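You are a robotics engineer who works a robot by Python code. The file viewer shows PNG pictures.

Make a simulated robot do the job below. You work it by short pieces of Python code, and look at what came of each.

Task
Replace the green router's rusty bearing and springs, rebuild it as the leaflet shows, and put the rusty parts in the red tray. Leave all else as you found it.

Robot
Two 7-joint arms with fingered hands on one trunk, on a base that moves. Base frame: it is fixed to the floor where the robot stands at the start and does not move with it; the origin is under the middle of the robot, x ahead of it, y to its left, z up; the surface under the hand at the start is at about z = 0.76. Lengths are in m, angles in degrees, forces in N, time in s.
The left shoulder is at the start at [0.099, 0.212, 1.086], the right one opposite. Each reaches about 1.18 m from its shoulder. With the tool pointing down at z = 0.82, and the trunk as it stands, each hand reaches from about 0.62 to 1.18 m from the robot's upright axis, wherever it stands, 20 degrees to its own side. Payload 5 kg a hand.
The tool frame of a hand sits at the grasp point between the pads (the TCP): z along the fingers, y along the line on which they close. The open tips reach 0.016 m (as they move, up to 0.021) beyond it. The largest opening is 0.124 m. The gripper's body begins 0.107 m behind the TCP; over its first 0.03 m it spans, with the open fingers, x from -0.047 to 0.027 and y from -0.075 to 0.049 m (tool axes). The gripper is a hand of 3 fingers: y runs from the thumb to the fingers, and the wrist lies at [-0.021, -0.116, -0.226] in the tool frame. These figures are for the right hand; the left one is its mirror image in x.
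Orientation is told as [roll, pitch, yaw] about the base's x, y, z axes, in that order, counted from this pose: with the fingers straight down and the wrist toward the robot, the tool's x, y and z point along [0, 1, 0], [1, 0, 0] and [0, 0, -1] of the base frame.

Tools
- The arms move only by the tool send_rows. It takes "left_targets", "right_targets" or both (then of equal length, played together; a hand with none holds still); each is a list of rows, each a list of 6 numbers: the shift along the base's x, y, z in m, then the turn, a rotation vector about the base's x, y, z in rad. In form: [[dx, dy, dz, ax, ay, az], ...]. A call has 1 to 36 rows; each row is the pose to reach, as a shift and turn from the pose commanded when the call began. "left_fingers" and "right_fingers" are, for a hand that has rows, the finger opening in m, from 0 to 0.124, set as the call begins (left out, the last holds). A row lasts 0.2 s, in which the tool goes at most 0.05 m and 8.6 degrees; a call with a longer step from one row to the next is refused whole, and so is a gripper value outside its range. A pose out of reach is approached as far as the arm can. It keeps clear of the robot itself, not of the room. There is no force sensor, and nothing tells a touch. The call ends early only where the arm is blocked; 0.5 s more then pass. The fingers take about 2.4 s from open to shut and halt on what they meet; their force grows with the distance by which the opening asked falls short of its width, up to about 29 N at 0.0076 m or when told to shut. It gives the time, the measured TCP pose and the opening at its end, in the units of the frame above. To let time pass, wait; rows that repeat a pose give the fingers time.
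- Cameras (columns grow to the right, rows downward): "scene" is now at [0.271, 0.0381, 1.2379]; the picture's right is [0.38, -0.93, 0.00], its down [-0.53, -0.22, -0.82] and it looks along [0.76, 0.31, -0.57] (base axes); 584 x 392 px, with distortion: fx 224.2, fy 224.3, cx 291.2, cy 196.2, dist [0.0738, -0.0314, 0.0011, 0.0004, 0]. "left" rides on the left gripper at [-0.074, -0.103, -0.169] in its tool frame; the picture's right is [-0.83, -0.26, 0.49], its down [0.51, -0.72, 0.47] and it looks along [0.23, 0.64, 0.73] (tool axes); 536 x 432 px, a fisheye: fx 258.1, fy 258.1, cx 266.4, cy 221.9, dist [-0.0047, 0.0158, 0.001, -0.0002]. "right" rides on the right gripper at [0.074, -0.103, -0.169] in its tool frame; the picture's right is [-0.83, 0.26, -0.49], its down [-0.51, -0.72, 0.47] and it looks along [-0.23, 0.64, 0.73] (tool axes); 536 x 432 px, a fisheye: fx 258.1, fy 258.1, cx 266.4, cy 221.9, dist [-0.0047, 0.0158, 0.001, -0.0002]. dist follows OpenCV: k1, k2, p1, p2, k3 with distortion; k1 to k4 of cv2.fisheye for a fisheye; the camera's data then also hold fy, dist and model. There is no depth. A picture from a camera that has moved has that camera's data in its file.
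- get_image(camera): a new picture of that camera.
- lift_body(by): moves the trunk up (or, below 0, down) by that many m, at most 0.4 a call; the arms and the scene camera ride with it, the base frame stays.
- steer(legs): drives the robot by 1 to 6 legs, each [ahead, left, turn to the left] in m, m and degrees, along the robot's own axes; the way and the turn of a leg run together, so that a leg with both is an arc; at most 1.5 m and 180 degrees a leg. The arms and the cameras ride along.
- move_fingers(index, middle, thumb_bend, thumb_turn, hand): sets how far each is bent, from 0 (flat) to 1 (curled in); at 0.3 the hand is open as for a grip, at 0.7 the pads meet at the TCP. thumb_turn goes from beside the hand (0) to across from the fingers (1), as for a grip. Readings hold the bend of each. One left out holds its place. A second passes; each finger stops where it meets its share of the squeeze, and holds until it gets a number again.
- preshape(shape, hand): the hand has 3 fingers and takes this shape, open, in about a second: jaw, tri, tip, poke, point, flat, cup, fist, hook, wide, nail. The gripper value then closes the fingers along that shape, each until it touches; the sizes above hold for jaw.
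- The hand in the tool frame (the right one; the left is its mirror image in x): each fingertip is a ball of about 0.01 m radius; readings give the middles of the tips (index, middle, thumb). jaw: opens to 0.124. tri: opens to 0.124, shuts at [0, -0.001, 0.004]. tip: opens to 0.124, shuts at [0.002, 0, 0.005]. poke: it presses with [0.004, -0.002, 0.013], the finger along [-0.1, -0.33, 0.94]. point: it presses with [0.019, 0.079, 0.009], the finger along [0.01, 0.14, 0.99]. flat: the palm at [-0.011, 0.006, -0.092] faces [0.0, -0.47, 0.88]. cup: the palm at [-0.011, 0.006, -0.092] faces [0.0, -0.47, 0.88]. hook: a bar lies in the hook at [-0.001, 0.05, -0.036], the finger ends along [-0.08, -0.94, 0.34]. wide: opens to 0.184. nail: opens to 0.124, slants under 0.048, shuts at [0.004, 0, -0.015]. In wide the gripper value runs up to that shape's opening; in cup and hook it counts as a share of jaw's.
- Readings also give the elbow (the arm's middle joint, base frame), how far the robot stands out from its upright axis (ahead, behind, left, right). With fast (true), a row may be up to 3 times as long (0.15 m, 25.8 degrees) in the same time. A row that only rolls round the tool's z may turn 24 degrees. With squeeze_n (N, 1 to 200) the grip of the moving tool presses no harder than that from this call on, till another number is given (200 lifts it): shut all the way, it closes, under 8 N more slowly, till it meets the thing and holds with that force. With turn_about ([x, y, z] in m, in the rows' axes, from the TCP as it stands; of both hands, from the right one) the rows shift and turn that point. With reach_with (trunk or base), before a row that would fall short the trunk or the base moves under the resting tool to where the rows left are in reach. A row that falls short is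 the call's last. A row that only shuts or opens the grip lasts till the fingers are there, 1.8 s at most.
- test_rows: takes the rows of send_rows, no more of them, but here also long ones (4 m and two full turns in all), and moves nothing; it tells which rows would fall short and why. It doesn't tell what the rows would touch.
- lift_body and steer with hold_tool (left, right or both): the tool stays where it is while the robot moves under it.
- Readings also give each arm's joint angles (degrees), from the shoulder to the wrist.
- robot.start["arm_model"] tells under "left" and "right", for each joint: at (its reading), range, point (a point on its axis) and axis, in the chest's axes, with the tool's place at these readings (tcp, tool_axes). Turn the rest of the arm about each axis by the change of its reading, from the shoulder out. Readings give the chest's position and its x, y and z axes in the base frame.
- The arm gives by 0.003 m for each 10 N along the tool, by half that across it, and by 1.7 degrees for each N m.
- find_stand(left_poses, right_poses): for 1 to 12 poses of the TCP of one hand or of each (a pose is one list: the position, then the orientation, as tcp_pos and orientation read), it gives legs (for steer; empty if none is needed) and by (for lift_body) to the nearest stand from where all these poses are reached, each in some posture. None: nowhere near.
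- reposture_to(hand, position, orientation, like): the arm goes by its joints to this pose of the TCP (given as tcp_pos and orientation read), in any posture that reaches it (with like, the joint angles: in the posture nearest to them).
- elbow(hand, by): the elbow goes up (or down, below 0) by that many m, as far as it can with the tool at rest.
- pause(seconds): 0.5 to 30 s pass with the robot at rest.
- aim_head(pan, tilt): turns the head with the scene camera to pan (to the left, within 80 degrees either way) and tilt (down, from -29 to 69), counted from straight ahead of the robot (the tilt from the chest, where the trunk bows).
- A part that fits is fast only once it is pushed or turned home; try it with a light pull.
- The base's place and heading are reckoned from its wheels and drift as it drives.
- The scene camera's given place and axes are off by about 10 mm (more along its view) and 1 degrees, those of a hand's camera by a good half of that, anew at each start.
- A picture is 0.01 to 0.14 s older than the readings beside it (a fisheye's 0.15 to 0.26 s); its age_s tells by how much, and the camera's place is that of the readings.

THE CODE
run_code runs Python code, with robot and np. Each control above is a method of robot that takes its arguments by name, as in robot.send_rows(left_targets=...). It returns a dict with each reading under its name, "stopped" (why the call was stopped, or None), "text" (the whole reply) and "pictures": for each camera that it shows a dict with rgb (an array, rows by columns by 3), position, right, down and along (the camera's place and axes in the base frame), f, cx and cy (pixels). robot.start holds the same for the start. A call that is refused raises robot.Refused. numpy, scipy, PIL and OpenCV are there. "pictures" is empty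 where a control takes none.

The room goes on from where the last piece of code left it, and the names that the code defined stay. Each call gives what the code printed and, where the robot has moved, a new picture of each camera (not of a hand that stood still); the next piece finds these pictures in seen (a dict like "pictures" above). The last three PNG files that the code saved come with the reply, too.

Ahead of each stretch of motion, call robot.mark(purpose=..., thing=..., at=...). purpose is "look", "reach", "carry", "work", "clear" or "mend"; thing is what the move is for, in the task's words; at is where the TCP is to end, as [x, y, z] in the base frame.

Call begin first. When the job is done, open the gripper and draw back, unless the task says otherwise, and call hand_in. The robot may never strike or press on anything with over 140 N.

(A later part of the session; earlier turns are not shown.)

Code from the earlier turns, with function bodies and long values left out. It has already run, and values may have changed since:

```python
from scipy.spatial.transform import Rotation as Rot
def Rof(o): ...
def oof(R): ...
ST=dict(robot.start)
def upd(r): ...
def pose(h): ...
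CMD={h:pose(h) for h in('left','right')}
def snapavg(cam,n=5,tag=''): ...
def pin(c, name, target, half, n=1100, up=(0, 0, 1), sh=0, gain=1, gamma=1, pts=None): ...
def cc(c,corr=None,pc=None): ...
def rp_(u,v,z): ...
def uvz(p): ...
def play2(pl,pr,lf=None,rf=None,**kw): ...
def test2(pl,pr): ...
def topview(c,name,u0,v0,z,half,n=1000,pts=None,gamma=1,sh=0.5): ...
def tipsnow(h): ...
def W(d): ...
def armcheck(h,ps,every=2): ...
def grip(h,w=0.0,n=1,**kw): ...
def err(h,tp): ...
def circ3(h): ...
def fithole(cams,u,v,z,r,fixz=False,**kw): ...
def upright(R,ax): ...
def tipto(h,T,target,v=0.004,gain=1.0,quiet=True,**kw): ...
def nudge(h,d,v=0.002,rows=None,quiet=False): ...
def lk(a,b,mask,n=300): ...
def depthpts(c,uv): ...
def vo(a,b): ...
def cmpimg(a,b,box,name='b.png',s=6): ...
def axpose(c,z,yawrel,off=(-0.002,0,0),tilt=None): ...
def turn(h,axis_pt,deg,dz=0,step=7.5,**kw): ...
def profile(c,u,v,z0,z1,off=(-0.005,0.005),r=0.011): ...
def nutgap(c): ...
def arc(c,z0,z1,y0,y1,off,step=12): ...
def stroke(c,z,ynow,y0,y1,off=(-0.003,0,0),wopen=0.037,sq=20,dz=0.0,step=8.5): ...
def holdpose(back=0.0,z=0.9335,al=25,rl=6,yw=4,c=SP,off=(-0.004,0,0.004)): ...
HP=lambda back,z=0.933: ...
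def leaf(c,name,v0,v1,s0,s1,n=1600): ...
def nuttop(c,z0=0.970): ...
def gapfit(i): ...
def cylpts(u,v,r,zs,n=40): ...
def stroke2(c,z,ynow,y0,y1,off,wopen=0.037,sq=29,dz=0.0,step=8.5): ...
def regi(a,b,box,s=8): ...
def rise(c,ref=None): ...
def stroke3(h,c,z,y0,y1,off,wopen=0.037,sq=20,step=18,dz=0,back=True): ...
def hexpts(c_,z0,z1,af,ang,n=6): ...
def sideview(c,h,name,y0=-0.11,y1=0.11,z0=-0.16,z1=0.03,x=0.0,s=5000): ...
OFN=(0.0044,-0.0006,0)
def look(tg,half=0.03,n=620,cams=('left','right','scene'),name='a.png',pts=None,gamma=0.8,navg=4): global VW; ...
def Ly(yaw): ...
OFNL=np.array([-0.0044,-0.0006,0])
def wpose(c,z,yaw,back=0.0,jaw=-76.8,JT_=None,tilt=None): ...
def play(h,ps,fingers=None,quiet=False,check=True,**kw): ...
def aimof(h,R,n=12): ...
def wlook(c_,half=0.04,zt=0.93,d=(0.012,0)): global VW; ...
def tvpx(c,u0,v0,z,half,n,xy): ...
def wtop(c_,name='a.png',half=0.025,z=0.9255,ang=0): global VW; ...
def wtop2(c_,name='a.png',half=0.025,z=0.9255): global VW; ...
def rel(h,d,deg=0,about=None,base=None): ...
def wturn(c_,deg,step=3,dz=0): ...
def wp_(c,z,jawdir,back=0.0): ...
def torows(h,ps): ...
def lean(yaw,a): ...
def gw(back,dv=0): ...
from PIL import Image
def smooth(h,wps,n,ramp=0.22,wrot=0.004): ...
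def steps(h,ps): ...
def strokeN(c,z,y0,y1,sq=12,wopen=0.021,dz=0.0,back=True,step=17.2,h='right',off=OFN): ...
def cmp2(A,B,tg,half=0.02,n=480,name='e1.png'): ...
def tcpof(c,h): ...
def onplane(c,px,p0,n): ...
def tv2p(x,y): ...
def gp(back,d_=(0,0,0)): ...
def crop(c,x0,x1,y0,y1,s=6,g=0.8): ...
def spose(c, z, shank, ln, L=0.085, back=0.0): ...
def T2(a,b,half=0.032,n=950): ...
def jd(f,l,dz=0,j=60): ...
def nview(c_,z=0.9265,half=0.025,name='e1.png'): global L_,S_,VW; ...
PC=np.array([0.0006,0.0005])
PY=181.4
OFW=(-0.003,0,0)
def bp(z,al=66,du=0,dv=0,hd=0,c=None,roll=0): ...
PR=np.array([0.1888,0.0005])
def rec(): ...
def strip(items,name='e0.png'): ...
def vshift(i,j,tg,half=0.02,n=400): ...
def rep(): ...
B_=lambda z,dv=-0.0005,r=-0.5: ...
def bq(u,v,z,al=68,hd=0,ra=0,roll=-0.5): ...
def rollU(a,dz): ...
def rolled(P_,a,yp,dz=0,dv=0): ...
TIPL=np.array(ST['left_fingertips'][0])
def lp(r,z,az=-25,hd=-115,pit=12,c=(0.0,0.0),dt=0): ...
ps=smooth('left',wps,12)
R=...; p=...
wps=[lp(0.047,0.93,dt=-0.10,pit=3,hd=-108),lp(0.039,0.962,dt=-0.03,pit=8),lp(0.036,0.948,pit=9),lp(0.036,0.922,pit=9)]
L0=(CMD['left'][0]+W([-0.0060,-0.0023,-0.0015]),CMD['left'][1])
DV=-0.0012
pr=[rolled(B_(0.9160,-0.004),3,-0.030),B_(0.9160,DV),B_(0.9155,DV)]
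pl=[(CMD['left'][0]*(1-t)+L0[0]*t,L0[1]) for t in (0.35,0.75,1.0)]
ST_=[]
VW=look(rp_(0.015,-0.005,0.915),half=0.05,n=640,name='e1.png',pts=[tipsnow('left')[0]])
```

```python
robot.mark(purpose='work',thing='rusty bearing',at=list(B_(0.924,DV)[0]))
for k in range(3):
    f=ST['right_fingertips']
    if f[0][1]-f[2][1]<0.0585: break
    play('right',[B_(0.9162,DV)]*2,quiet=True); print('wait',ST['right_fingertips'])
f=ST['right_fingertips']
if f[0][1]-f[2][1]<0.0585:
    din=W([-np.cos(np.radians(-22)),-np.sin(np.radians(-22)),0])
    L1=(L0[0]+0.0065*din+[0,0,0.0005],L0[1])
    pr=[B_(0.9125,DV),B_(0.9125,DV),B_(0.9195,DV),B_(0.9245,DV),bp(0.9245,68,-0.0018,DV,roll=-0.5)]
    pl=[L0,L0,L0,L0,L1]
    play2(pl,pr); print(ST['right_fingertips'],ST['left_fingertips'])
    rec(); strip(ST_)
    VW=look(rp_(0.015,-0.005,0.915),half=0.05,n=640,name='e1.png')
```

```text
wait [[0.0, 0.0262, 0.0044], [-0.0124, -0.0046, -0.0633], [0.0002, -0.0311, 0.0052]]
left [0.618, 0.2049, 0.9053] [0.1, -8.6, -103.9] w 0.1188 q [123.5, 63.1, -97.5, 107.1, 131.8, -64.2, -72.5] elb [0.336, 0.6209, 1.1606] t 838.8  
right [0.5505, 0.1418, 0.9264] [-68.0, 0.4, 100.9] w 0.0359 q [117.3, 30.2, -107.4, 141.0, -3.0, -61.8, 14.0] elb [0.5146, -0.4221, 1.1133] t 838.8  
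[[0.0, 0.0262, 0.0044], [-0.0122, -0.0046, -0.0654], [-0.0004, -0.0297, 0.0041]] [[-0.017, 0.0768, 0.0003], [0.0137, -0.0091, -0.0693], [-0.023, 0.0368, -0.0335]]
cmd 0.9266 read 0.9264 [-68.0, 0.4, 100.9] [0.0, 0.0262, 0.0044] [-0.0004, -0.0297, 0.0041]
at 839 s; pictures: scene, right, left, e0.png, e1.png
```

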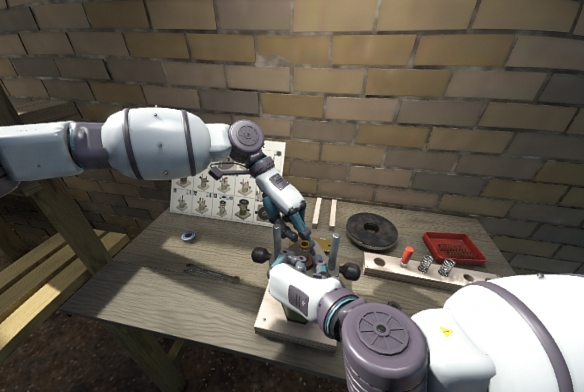

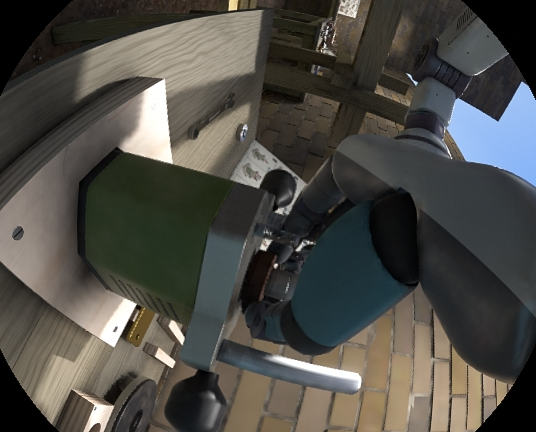

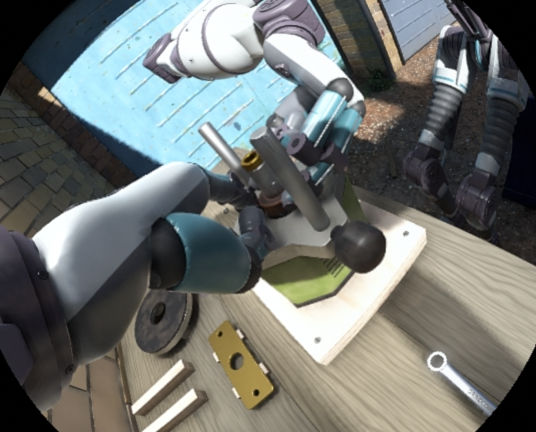

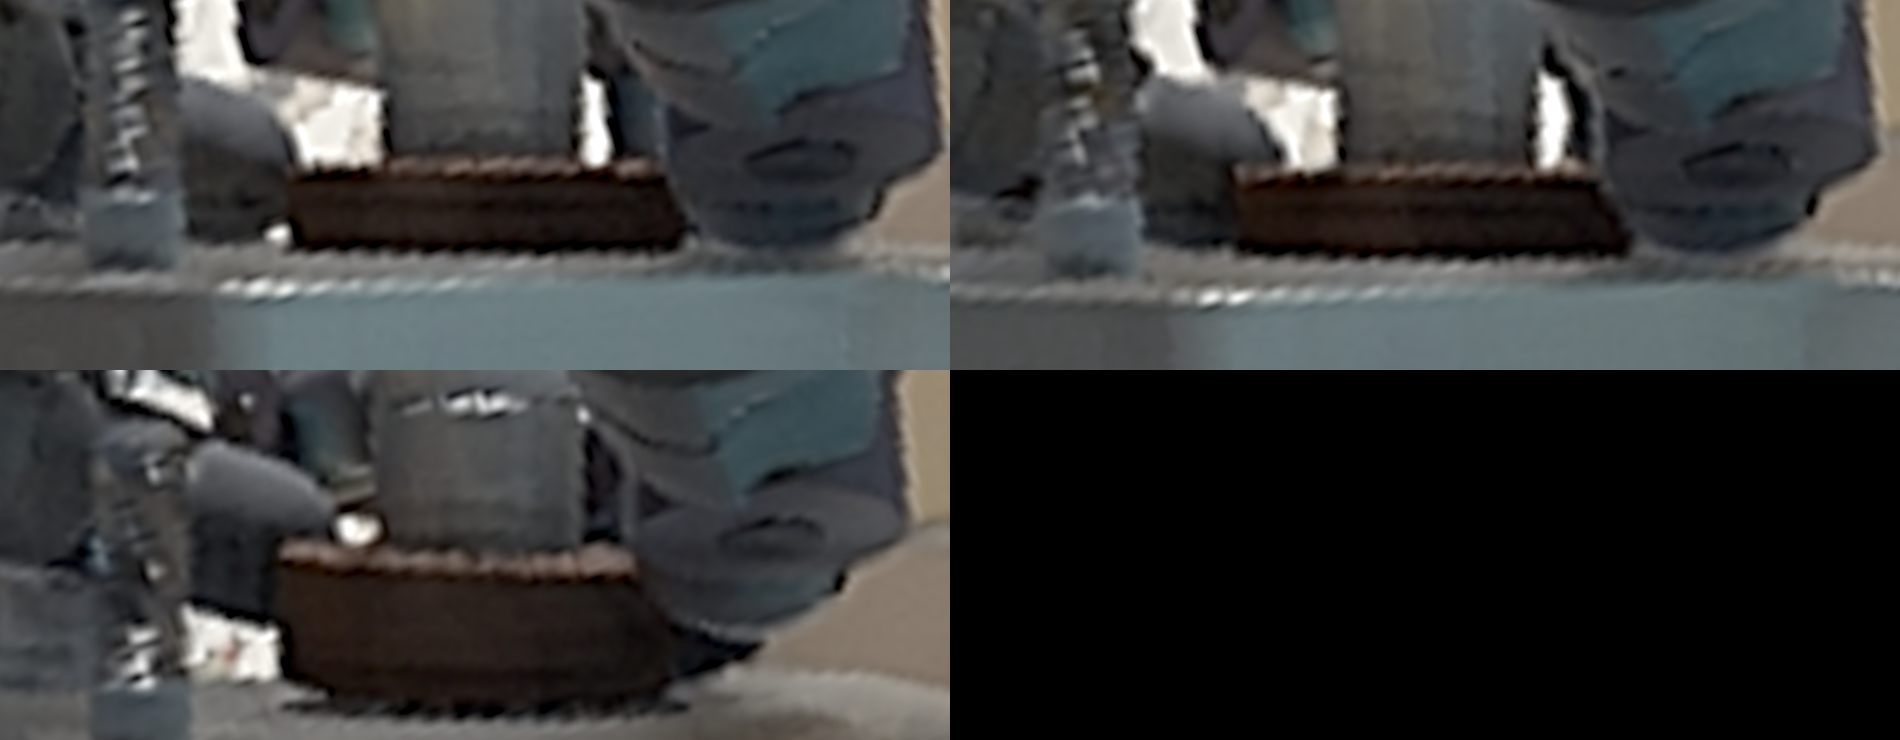

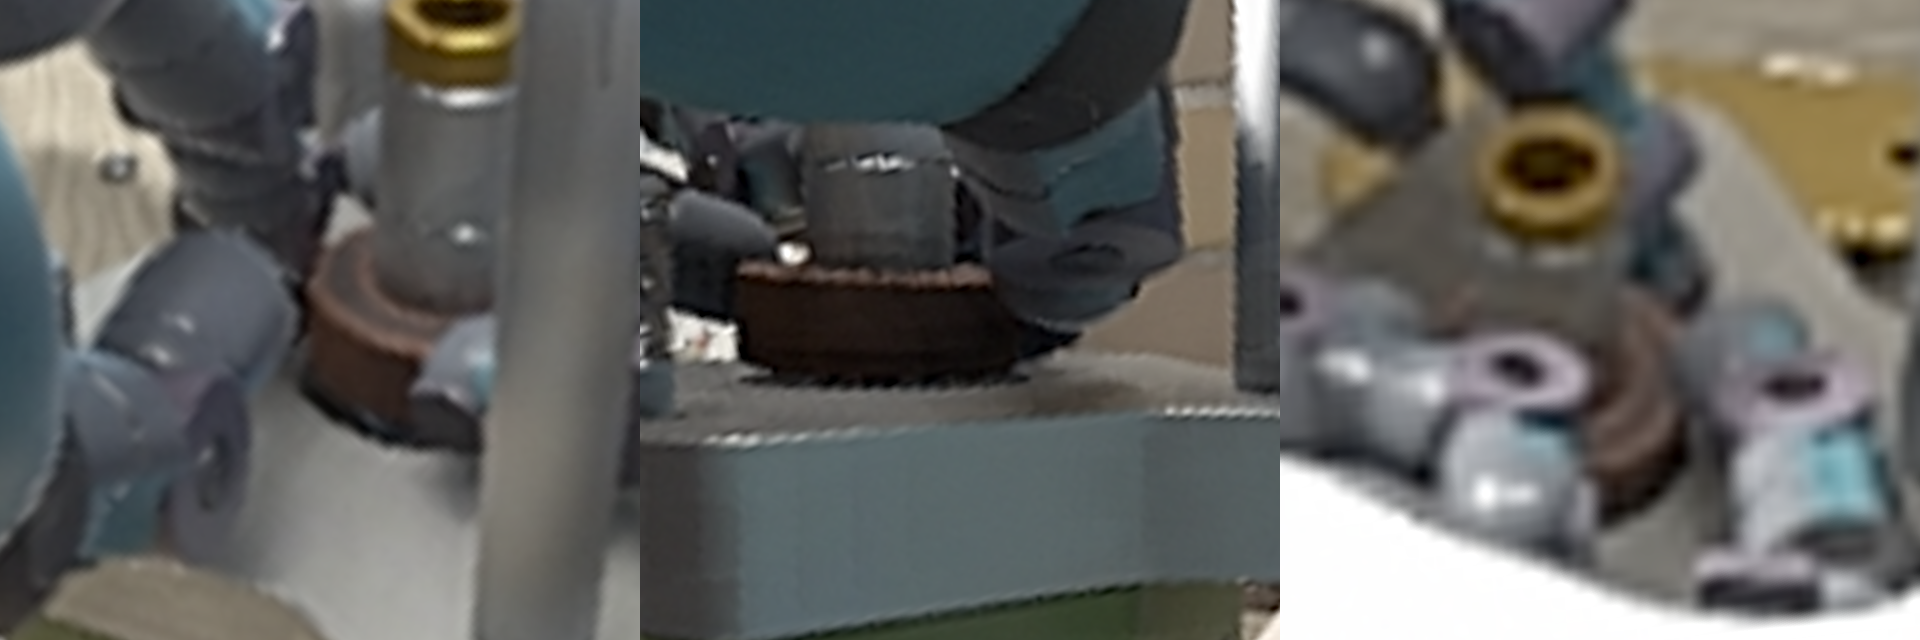

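```python
robot.mark(purpose='reach',thing='rusty bearing',at=list(bp(0.916,68,-0.002,DV,roll=-0.5)[0]))
L2=(L1[0]+0.0012*din,L1[1])
play('left',[L2],quiet=True,check=False)
grip('right',0.048,quiet=True,check=False)
G_=bp(0.9163,68,-0.002,DV,roll=-0.5)
play('right',[bp(0.920,68,-0.002,DV,roll=-0.5),G_],quiet=True,check=False)
c1=robot.get_image(camera='right')['pictures']['right']; ST_.append((0,c1,None))
grip('right',0.0,squeeze_n=9,quiet=True,n=2,check=False); rec(); strip(ST_[-2:])
```

```text
[[0.0008, 0.034, 0.0051], [-0.0128, -0.0038, -0.0582], [-0.0011, -0.0349, 0.0023]] give [0.9 0.8 1.6]
[[0.0016, 0.0277, 0.0053], [-0.0125, -0.0039, -0.0674], [-0.0004, -0.0295, 0.0028]] give [1.4 0.9 0.7]
cmd 0.9184 read 0.9191 [-68.0, 0.5, 100.9] [0.0016, 0.0277, 0.0053] [-0.0004, -0.0295, 0.0028]
at 844 s; pictures: scene, right, e0.png
```

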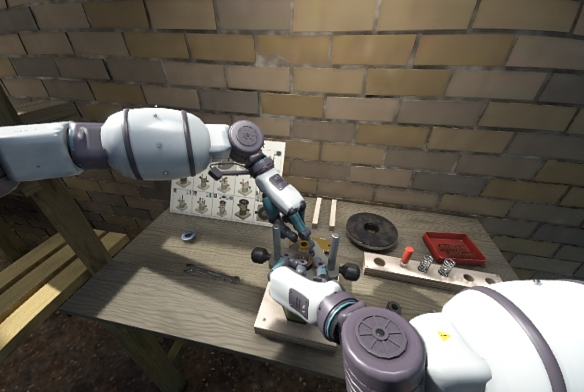

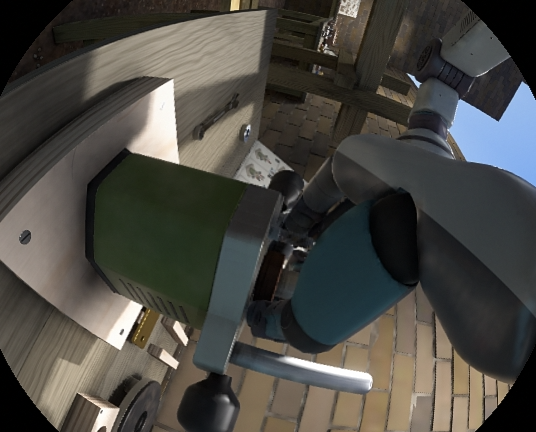

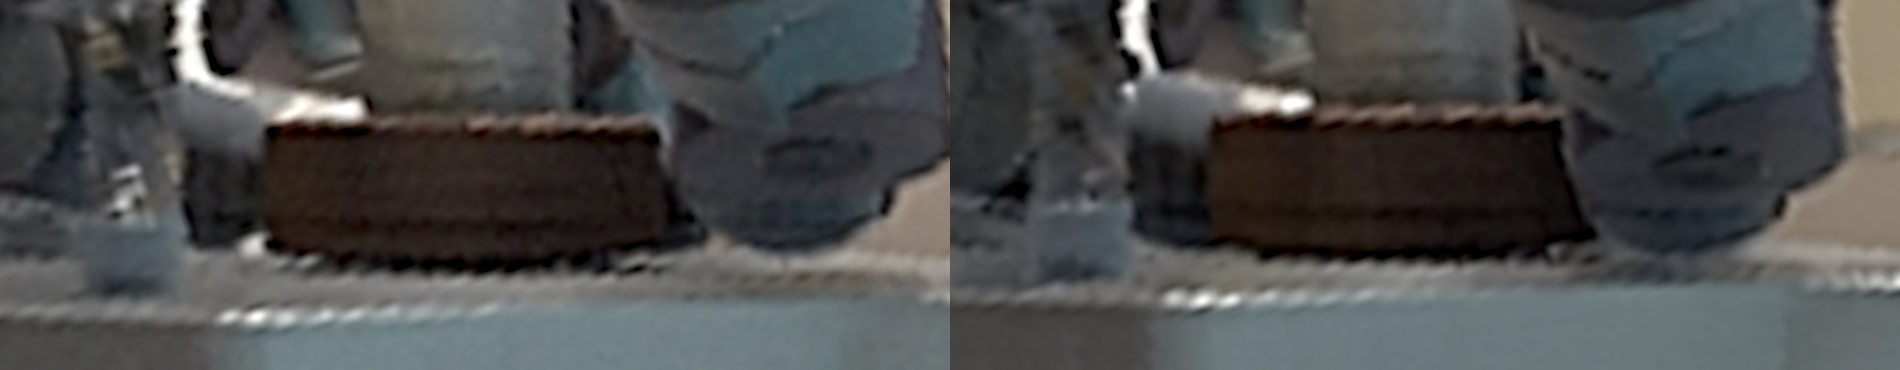

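```python
TRAYP=bq(0.2900,-0.425,0.790,28,8,0)
robot.mark(purpose='carry',thing='rusty bearing',at=list(TRAYP[0]))
sv=CMD['right']
LIFT=smooth('right',[bq(-0.0006,0.0,0.928,68),bq(-0.0006,0.0,0.987,65.5)],6,ramp=0.3)
CMD['right']=LIFT[-1]
wps=[bq(0.002,-0.002,1.027,60),bq(0.03,-0.06,1.047,52),bq(0.14,-0.24,0.99,40,4),bq(0.255,-0.40,0.88,30,8),bq(0.288,-0.424,0.82,28,8),TRAYP]
CARRY=smooth('right',wps,20,ramp=0.2)
CMD['right']=sv
pr=[sv]*2+LIFT+CARRY
NB=(0.138,0.409)
Lout=(L0[0]-0.007*din+[0,0,0.003],L0[1])
svl=CMD['left']; CMD['left']=Lout
HOV=axpose(NB,0.86,-110,off=(0,0,0))
pl=[(L0[0]-0.001*din+[0,0,0.001],L0[1]),Lout]+smooth('left',[(Lout[0]+W([0.004,0.002,0.035]),L0[1]),(Lout[0]+W([0.03,0.05,0.06]),L0[1]),(rp_(0.135,0.25,0.955),HOV[1]),(rp_(0.138,0.39,0.90),HOV[1]),HOV],20,ramp=0.15)
CMD['left']=svl
print(steps('left',pl),steps('right',pr))
if test2(pl,pr):
    play2(pl,pr); print(ST['right_fingertips'])
    VW=look(rp_(0.285,-0.425,0.785),half=0.06,n=640,name='e1.png',cams=('right','scene'))
```

```text
(np.float64(0.028), np.float64(1.7)) (np.float64(0.043), np.float64(4.5))
28 every row is in reach
left fingertips at the last pose, as now bent (base frame): [[0.587, 0.495, 0.861], [0.632, 0.574, 0.929], [0.588, 0.535, 0.893]]
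right fingertips at the last pose, as now bent (base frame): [[0.911, -0.196, 0.79], [0.901, -0.233, 0.86], [0.93, -0.25, 0.792]]
left [0.6161, 0.5686, 0.8581] [0.0, -0.1, -99.4] w 0.0 q [122.6, 78.1, -100.0, 82.1, 128.3, -85.7, -100.2] elb [0.2179, 0.6734, 1.1605] t 849.6  
right [0.9184, -0.2216, 0.7956] [-27.9, 0.2, 109.2] w 0.0368 q [115.2, 40.8, -98.2, 64.1, 135.0, -54.9, -114.7] elb [0.4665, -0.4954, 1.1109] t 849.6  
[[0.0015, 0.0271, 0.0046], [-0.0128, -0.0028, -0.0713], [-0.0004, -0.0295, 0.0028]]
at 850 s; pictures: scene, right, left, e1.png
```

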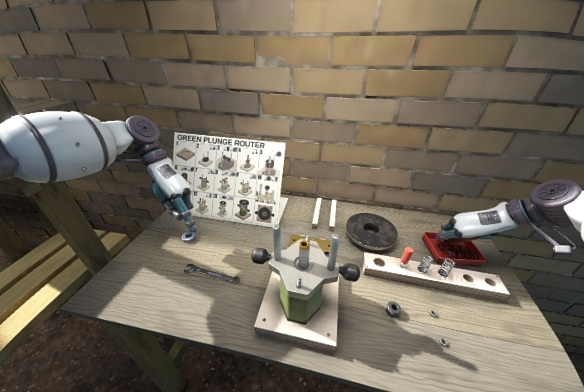

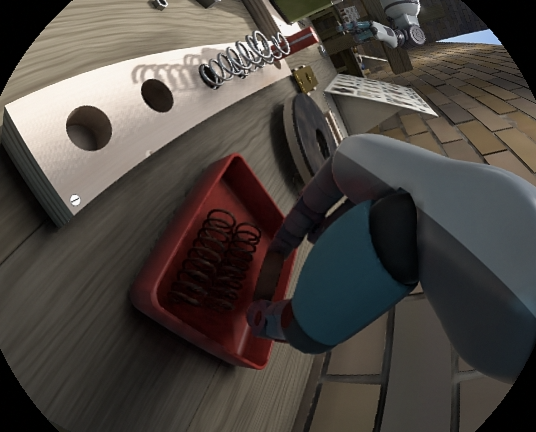

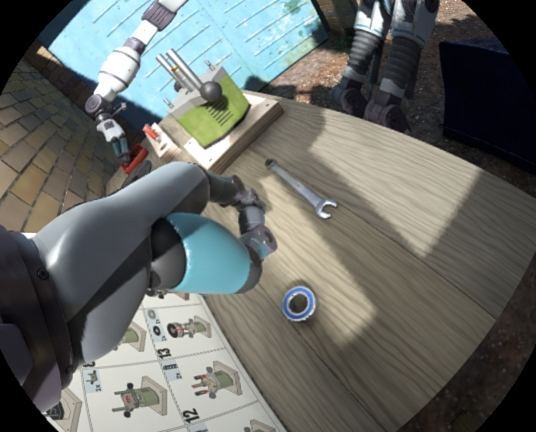

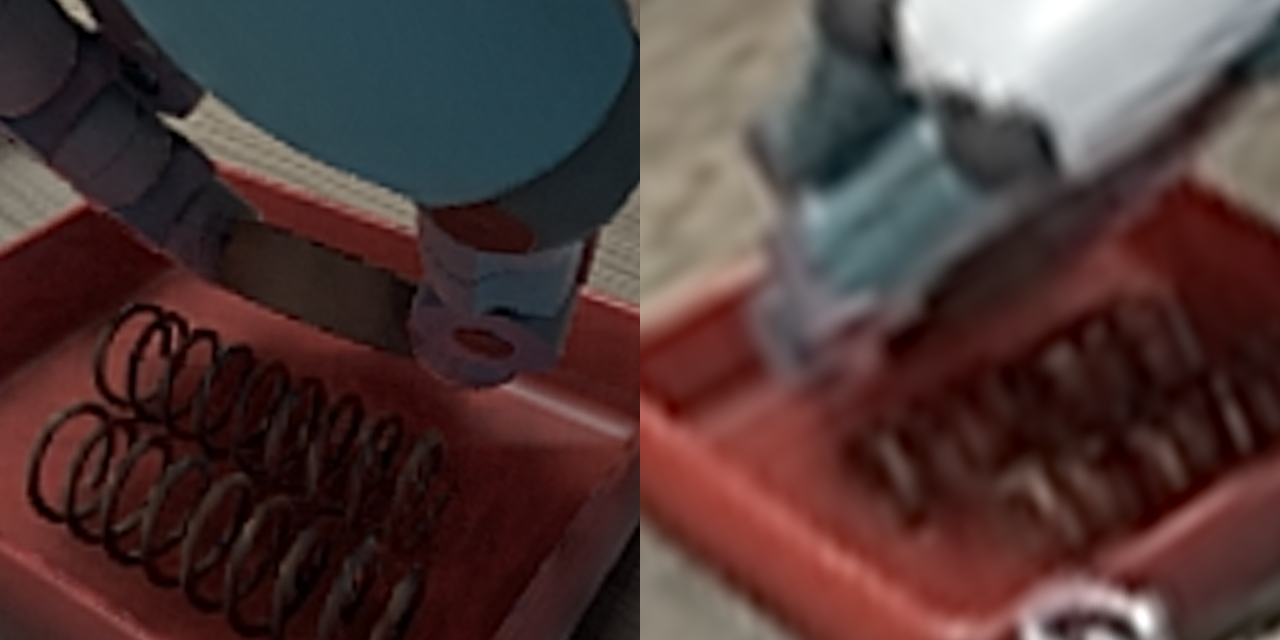

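```python
T2=bq(0.2900,-0.425,0.7855,28,8,0)
robot.mark(purpose='carry',thing='rusty bearing',at=list(T2[0]))
play('right',smooth('right',[T2],2),check=False)
robot.mark(purpose='clear',thing='rusty bearing',at=list(T2[0]))
grip('right',0.058,check=False)
VW=look(rp_(0.285,-0.425,0.78),half=0.06,n=640,name='e1.png',cams=('right','scene'))
c=cc(snapavg('left',5))
a=topview(c,None,*NB,0.775,0.04,800,gamma=0.8,sh=0.6)
b=topview(cc(VW['scene']),None,*NB,0.775,0.04,800,gamma=0.8,sh=0.6)
Image.fromarray(np.hstack([a,b])).save('e0.png')
```

```text
right [0.9188, -0.2215, 0.7921] [-27.9, 0.2, 109.2] w 0.0373 q [114.8, 40.8, -98.0, 63.9, 134.9, -54.8, -114.9] elb [0.4673, -0.4973, 1.1054] t 850.5  
right [0.9188, -0.2217, 0.7917] [-27.9, 0.2, 109.2] w 0.0571 q [114.7, 40.8, -98.0, 63.9, 134.8, -54.8, -114.9] elb [0.4673, -0.4973, 1.1054] t 852.2  
[[-0.0008, 0.038, 0.0045], [-0.0131, -0.004, -0.0574], [-0.0003, -0.0393, 0.003]] give [0.4 1.8 2.2]
at 852 s; pictures: scene, right, e1.png, e0.png
```

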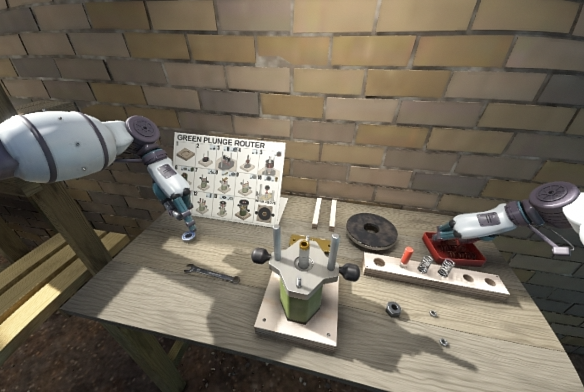

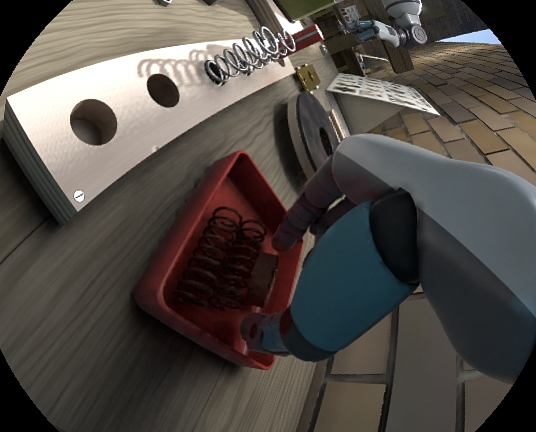

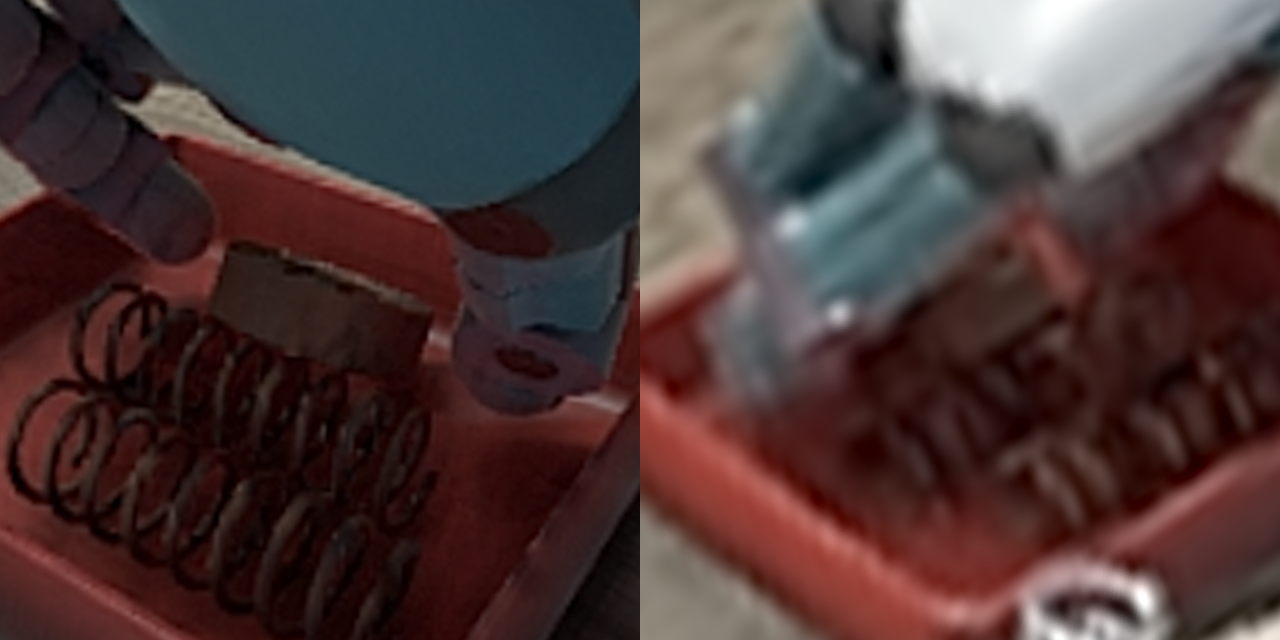

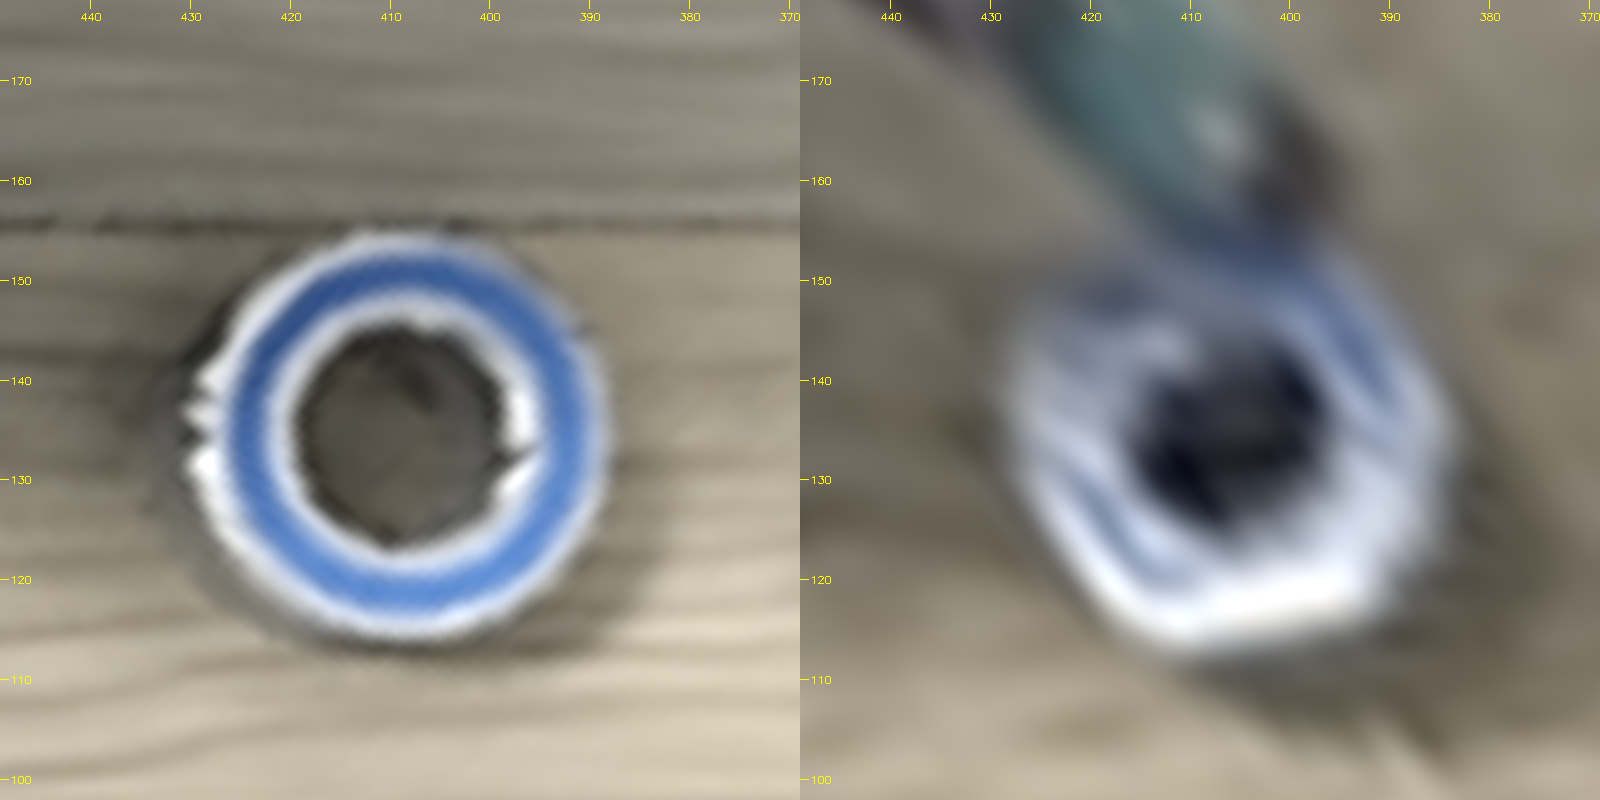

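```python
def desc(P_): 
    o=oof(P_[1]); return uvz(P_[0]).round(4), np.round(o,1), 'yaw_rel %.1f'%(o[2]-10.6)
for nm in ('OBR2','OB2','PARKR','OBL','OBL2','PGRIP','HOLDCMD','CNPOSE','SPOSE','WPOSE'):
    try: print(nm,desc(globals()[nm]))
    except Exception as e: print(nm,e,globals().get(nm))
print(OFW,PR,PC,PY,OFN,OFNL)
```

```text
OBR2 (array([ 0.03 , -0.175,  0.965]), array([  0. , -33.8,  30. ]), 'yaw_rel 19.4')
OB2 (array([0.075, 0.13 , 0.918]), array([-64.9,   3.6,   6.3]), 'yaw_rel -4.3')
PARKR (array([-0.01, -0.42,  0.96]), array([  0., -38.,  62.]), 'yaw_rel 51.4')
OBL (array([0.115, 0.165, 0.845]), array([  0. ,   0. , -89.4]), 'yaw_rel -100.0')
OBL2 (array([0.085, 0.205, 0.86 ]), array([  0. ,   0. , -94.4]), 'yaw_rel -105.0')
PGRIP (array([ 0.0007, -0.0025,  0.914 ]), array([   0.,    0., -168.]), 'yaw_rel -178.6')
HOLDCMD (array([0.0021, 0.0073, 0.9285]), array([-64.9,   3.6,   6.3]), 'yaw_rel -4.3')
CNPOSE (array([ 0.0181, -0.2188,  0.7795]), array([ 0. ,  0. , 40.6]), 'yaw_rel 30.0')
SPOSE (array([0.02 , 0.25 , 0.757]), array([   0. ,    0. , -169.4]), 'yaw_rel -180.0')
WPOSE (array([0.0227, 0.4988, 0.7568]), array([ 0. ,  0. , 33.4]), 'yaw_rel 22.8')
(-0.003, 0, 0) [0.1888 0.0005] [0.0006 0.0005] 181.4 (0.0044, -0.0006, 0) [-0.0044 -0.0006  0.    ]
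at 852 s; pictures: none, as the robot has not moved
```

```python
NB=(0.1343,0.4083)
NBH=axpose(NB,0.792,-120,off=(0,0,0))
robot.mark(purpose='reach',thing='new bearing',at=list(NBH[0]))
r=upd(robot.preshape(shape='tri',hand='left'))
OBP=axpose((0.18,-0.11),0.89,100,off=(0,0,0))
pr=smooth('right',[bq(0.282,-0.424,0.83,26,8),bq(0.26,-0.38,0.90,18,8),(rp_(0.205,-0.22,0.915),lean(100,-6)),OBP],15)
pl=smooth('left',[axpose(NB,0.835,-116,off=(0,0,0)),NBH],15)
print(steps('left',pl),steps('right',pr))
if test2(pl,pr):
    play2(pl,pr,lf=0.058); print(ST['left_fingertips'])
    VW=look(rp_(*NB,0.775),half=0.06,n=640,name='e1.png',cams=('left','scene'),pts=tipsnow('left'))
    Image.fromarray(topview(cc(VW['left']),None,*NB,0.775,0.05,900,gamma=0.8,sh=0.6)).save('e0.png')
    print([uvz(t) for t in tipsnow('left')])
```

```text
(np.float64(0.006), np.float64(1.3)) (np.float64(0.039), np.float64(3.2))
15 every row is in reach
left fingertips at the last pose, as now bent (base frame): [[0.579, 0.505, 0.787], [0.601, 0.494, 0.787], [0.637, 0.634, 0.79]]
right fingertips at the last pose, as now bent (base frame): [[0.741, 0.102, 0.886], [0.768, 0.067, 0.948], [0.769, 0.029, 0.888]]
left [0.6135, 0.5675, 0.7921] [0.0, 0.1, -109.4] w 0.0579 q [118.0, 74.4, -102.3, 78.8, 127.6, -85.7, -111.8] elb [0.2478, 0.6613, 1.139] t 857.4  
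right [0.7554, 0.0663, 0.8914] [-0.2, -0.3, 110.7] w 0.0572 q [129.9, 22.9, -107.6, 79.7, 135.4, -59.5, -70.0] elb [0.5376, -0.3677, 1.2123] t 857.4  
[[-0.012, 0.0391, 0.0047], [0.0136, 0.0387, 0.0046], [0.0004, -0.0398, 0.0037]]
[array([0.1041, 0.3815, 0.7873]), array([0.1265, 0.369 , 0.7874]), array([0.1543, 0.4436, 0.7885])]
at 857 s; pictures: scene, right, left, e1.png, e0.png
```

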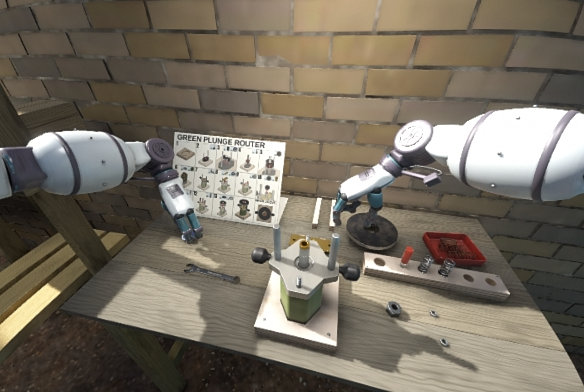

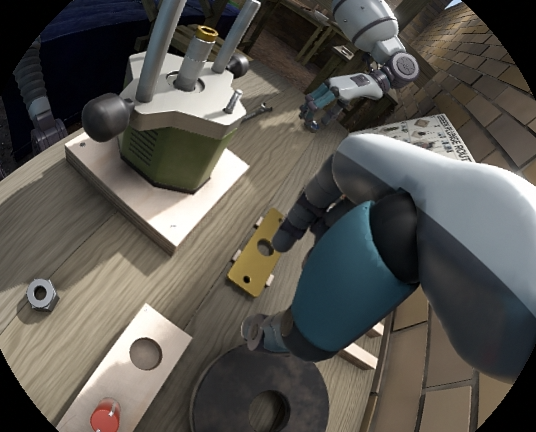

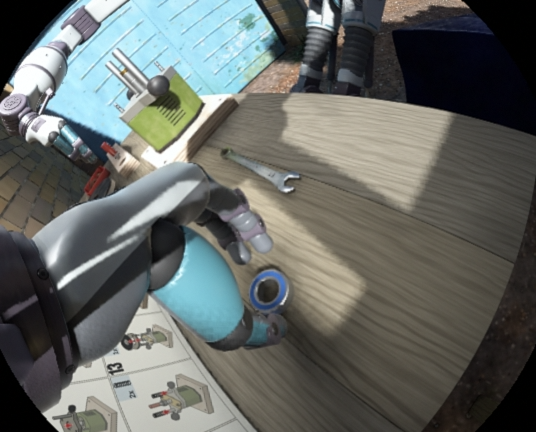

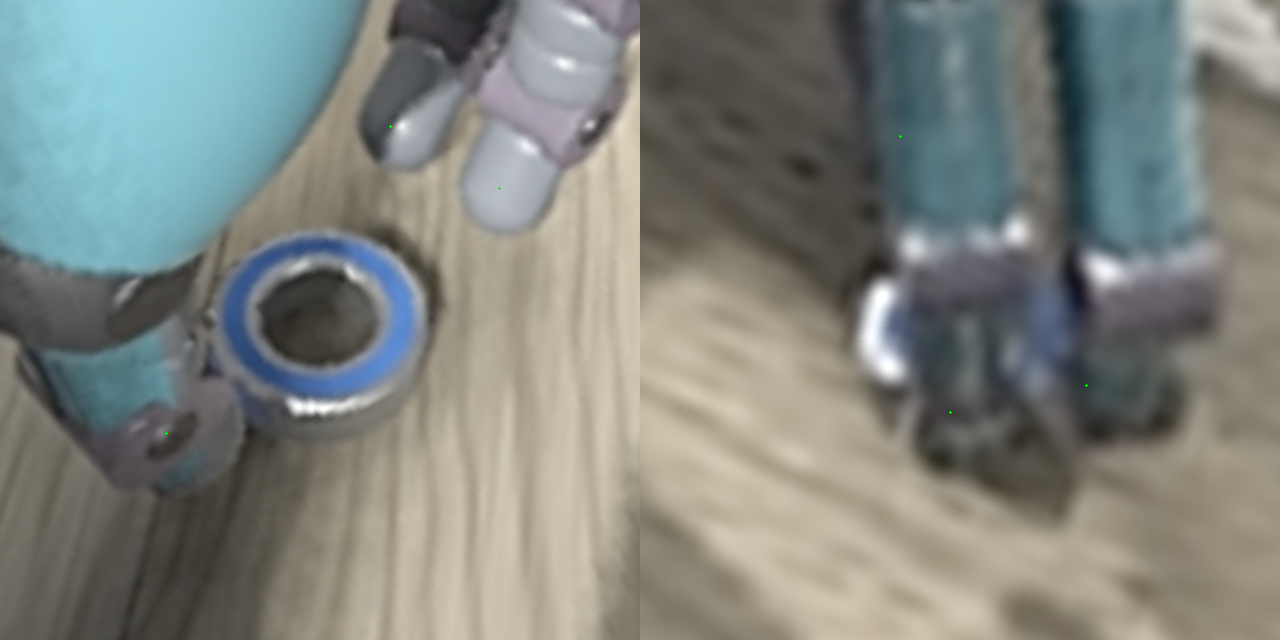

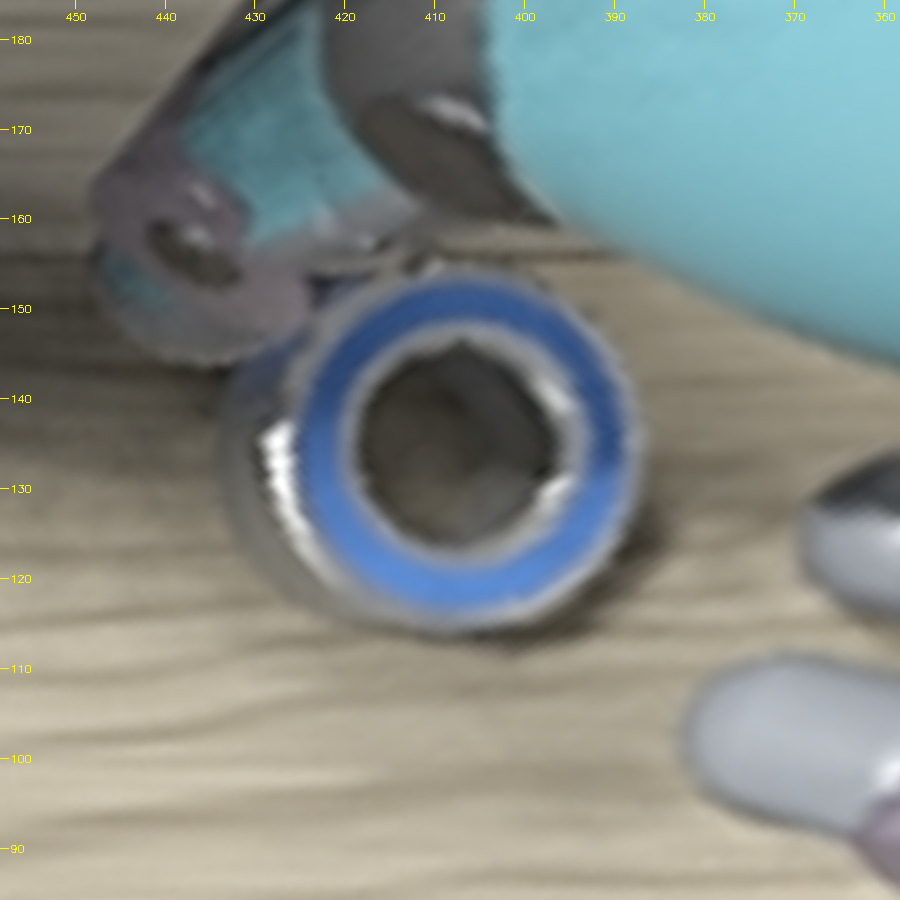

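```python
VW={k:snapavg(k,6) for k in ('right','scene','left')}
R_,S_,L_=cc(VW['right']),cc(VW['scene']),cc(VW['left'])
Image.fromarray(np.vstack([np.hstack([topview(c,None,0,0,0.967,0.025,640,gamma=0.9,sh=0.6) for c in (R_,S_)]+[pin(L_,None,rp_(0,0,0.95),0.04,640,sh=0.6)]),np.hstack([topview(c,None,0,0,0.906,0.035,640,gamma=1.3,sh=0.6) for c in (R_,S_)]+[pin(R_,None,rp_(0,0,0.935),0.05,640,sh=0.6,gamma=1.2)])])).save('e0.png')
```

```text
at 857 s; pictures: e0.png
```

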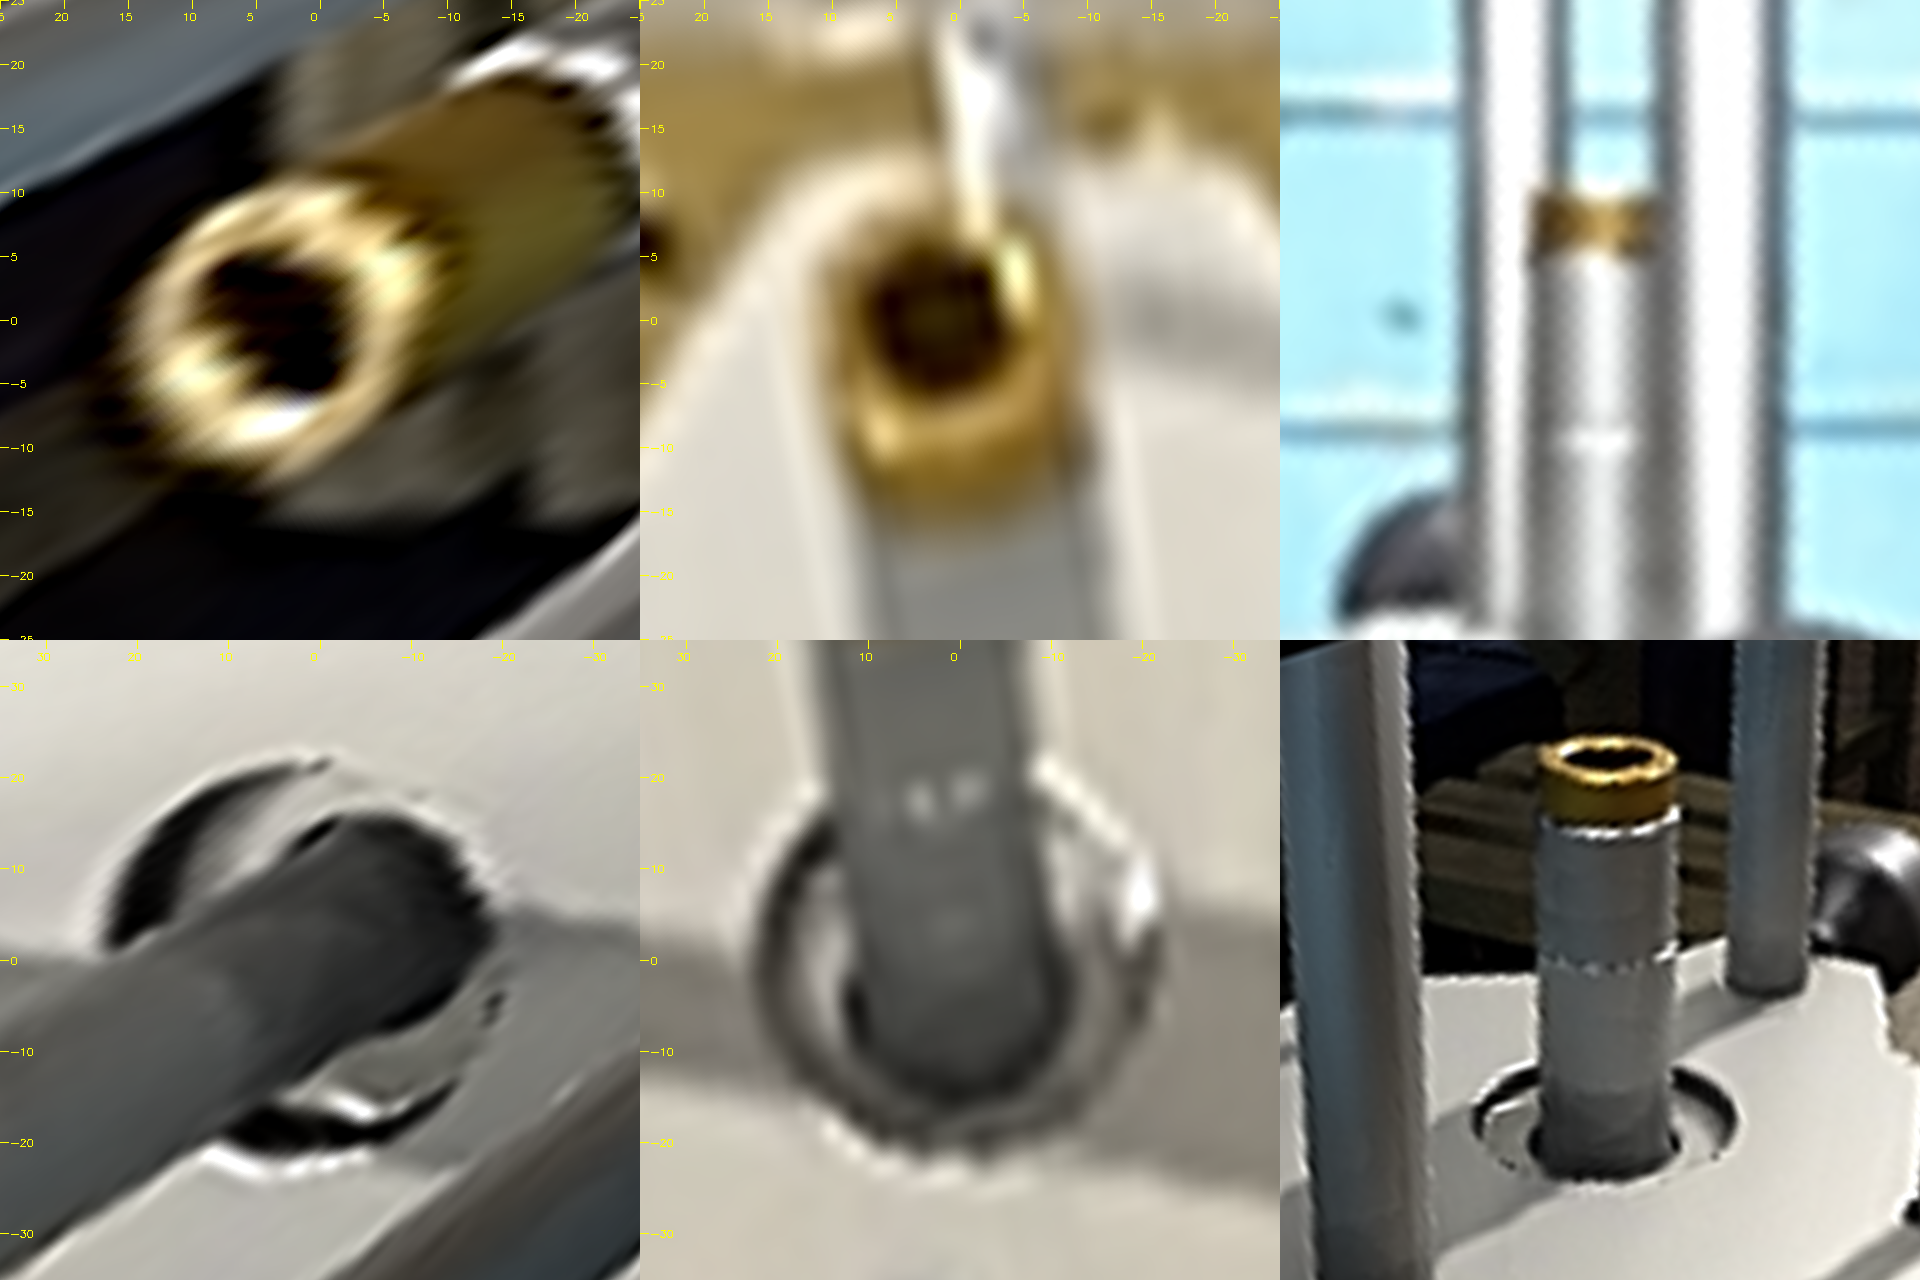

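```python
NB=(0.1345,0.4075)
GN=axpose(NB,0.7772,-120,off=(0,0,0))
robot.mark(purpose='reach',thing='new bearing',at=list(GN[0]))
play('left',smooth('left',[GN],4),fingers=0.052)
grip('left',0.0,squeeze_n=5,n=3)
VW=look(rp_(*NB,0.775),half=0.045,n=640,name='e1.png',cams=('left','right','scene'))
Image.fromarray(topview(cc(VW['left']),None,*NB,0.7745,0.035,900,gamma=0.8,sh=0.6)).save('e0.png')
print(uvz(pose('left')[0]))
```

```text
left [0.6131, 0.5653, 0.7769] [-0.1, 0.1, -109.4] w 0.0519 q [116.5, 74.1, -102.3, 78.4, 127.6, -84.6, -112.6] elb [0.2497, 0.6641, 1.1368] t 858.6  
left [0.6132, 0.5654, 0.7774] [0.0, 0.2, -109.4] w 0.0317 q [116.5, 74.1, -102.3, 78.4, 127.6, -84.6, -112.6] elb [0.2497, 0.6641, 1.1368] t 860.0  
[[-0.0128, 0.0228, 0.0054], [0.0118, 0.0272, 0.0056], [-0.0003, -0.0296, 0.0037]] give [-1.  -0.4  0.2]
[0.1334 0.4073 0.7774]
at 860 s; pictures: scene, left, e1.png, e0.png
```

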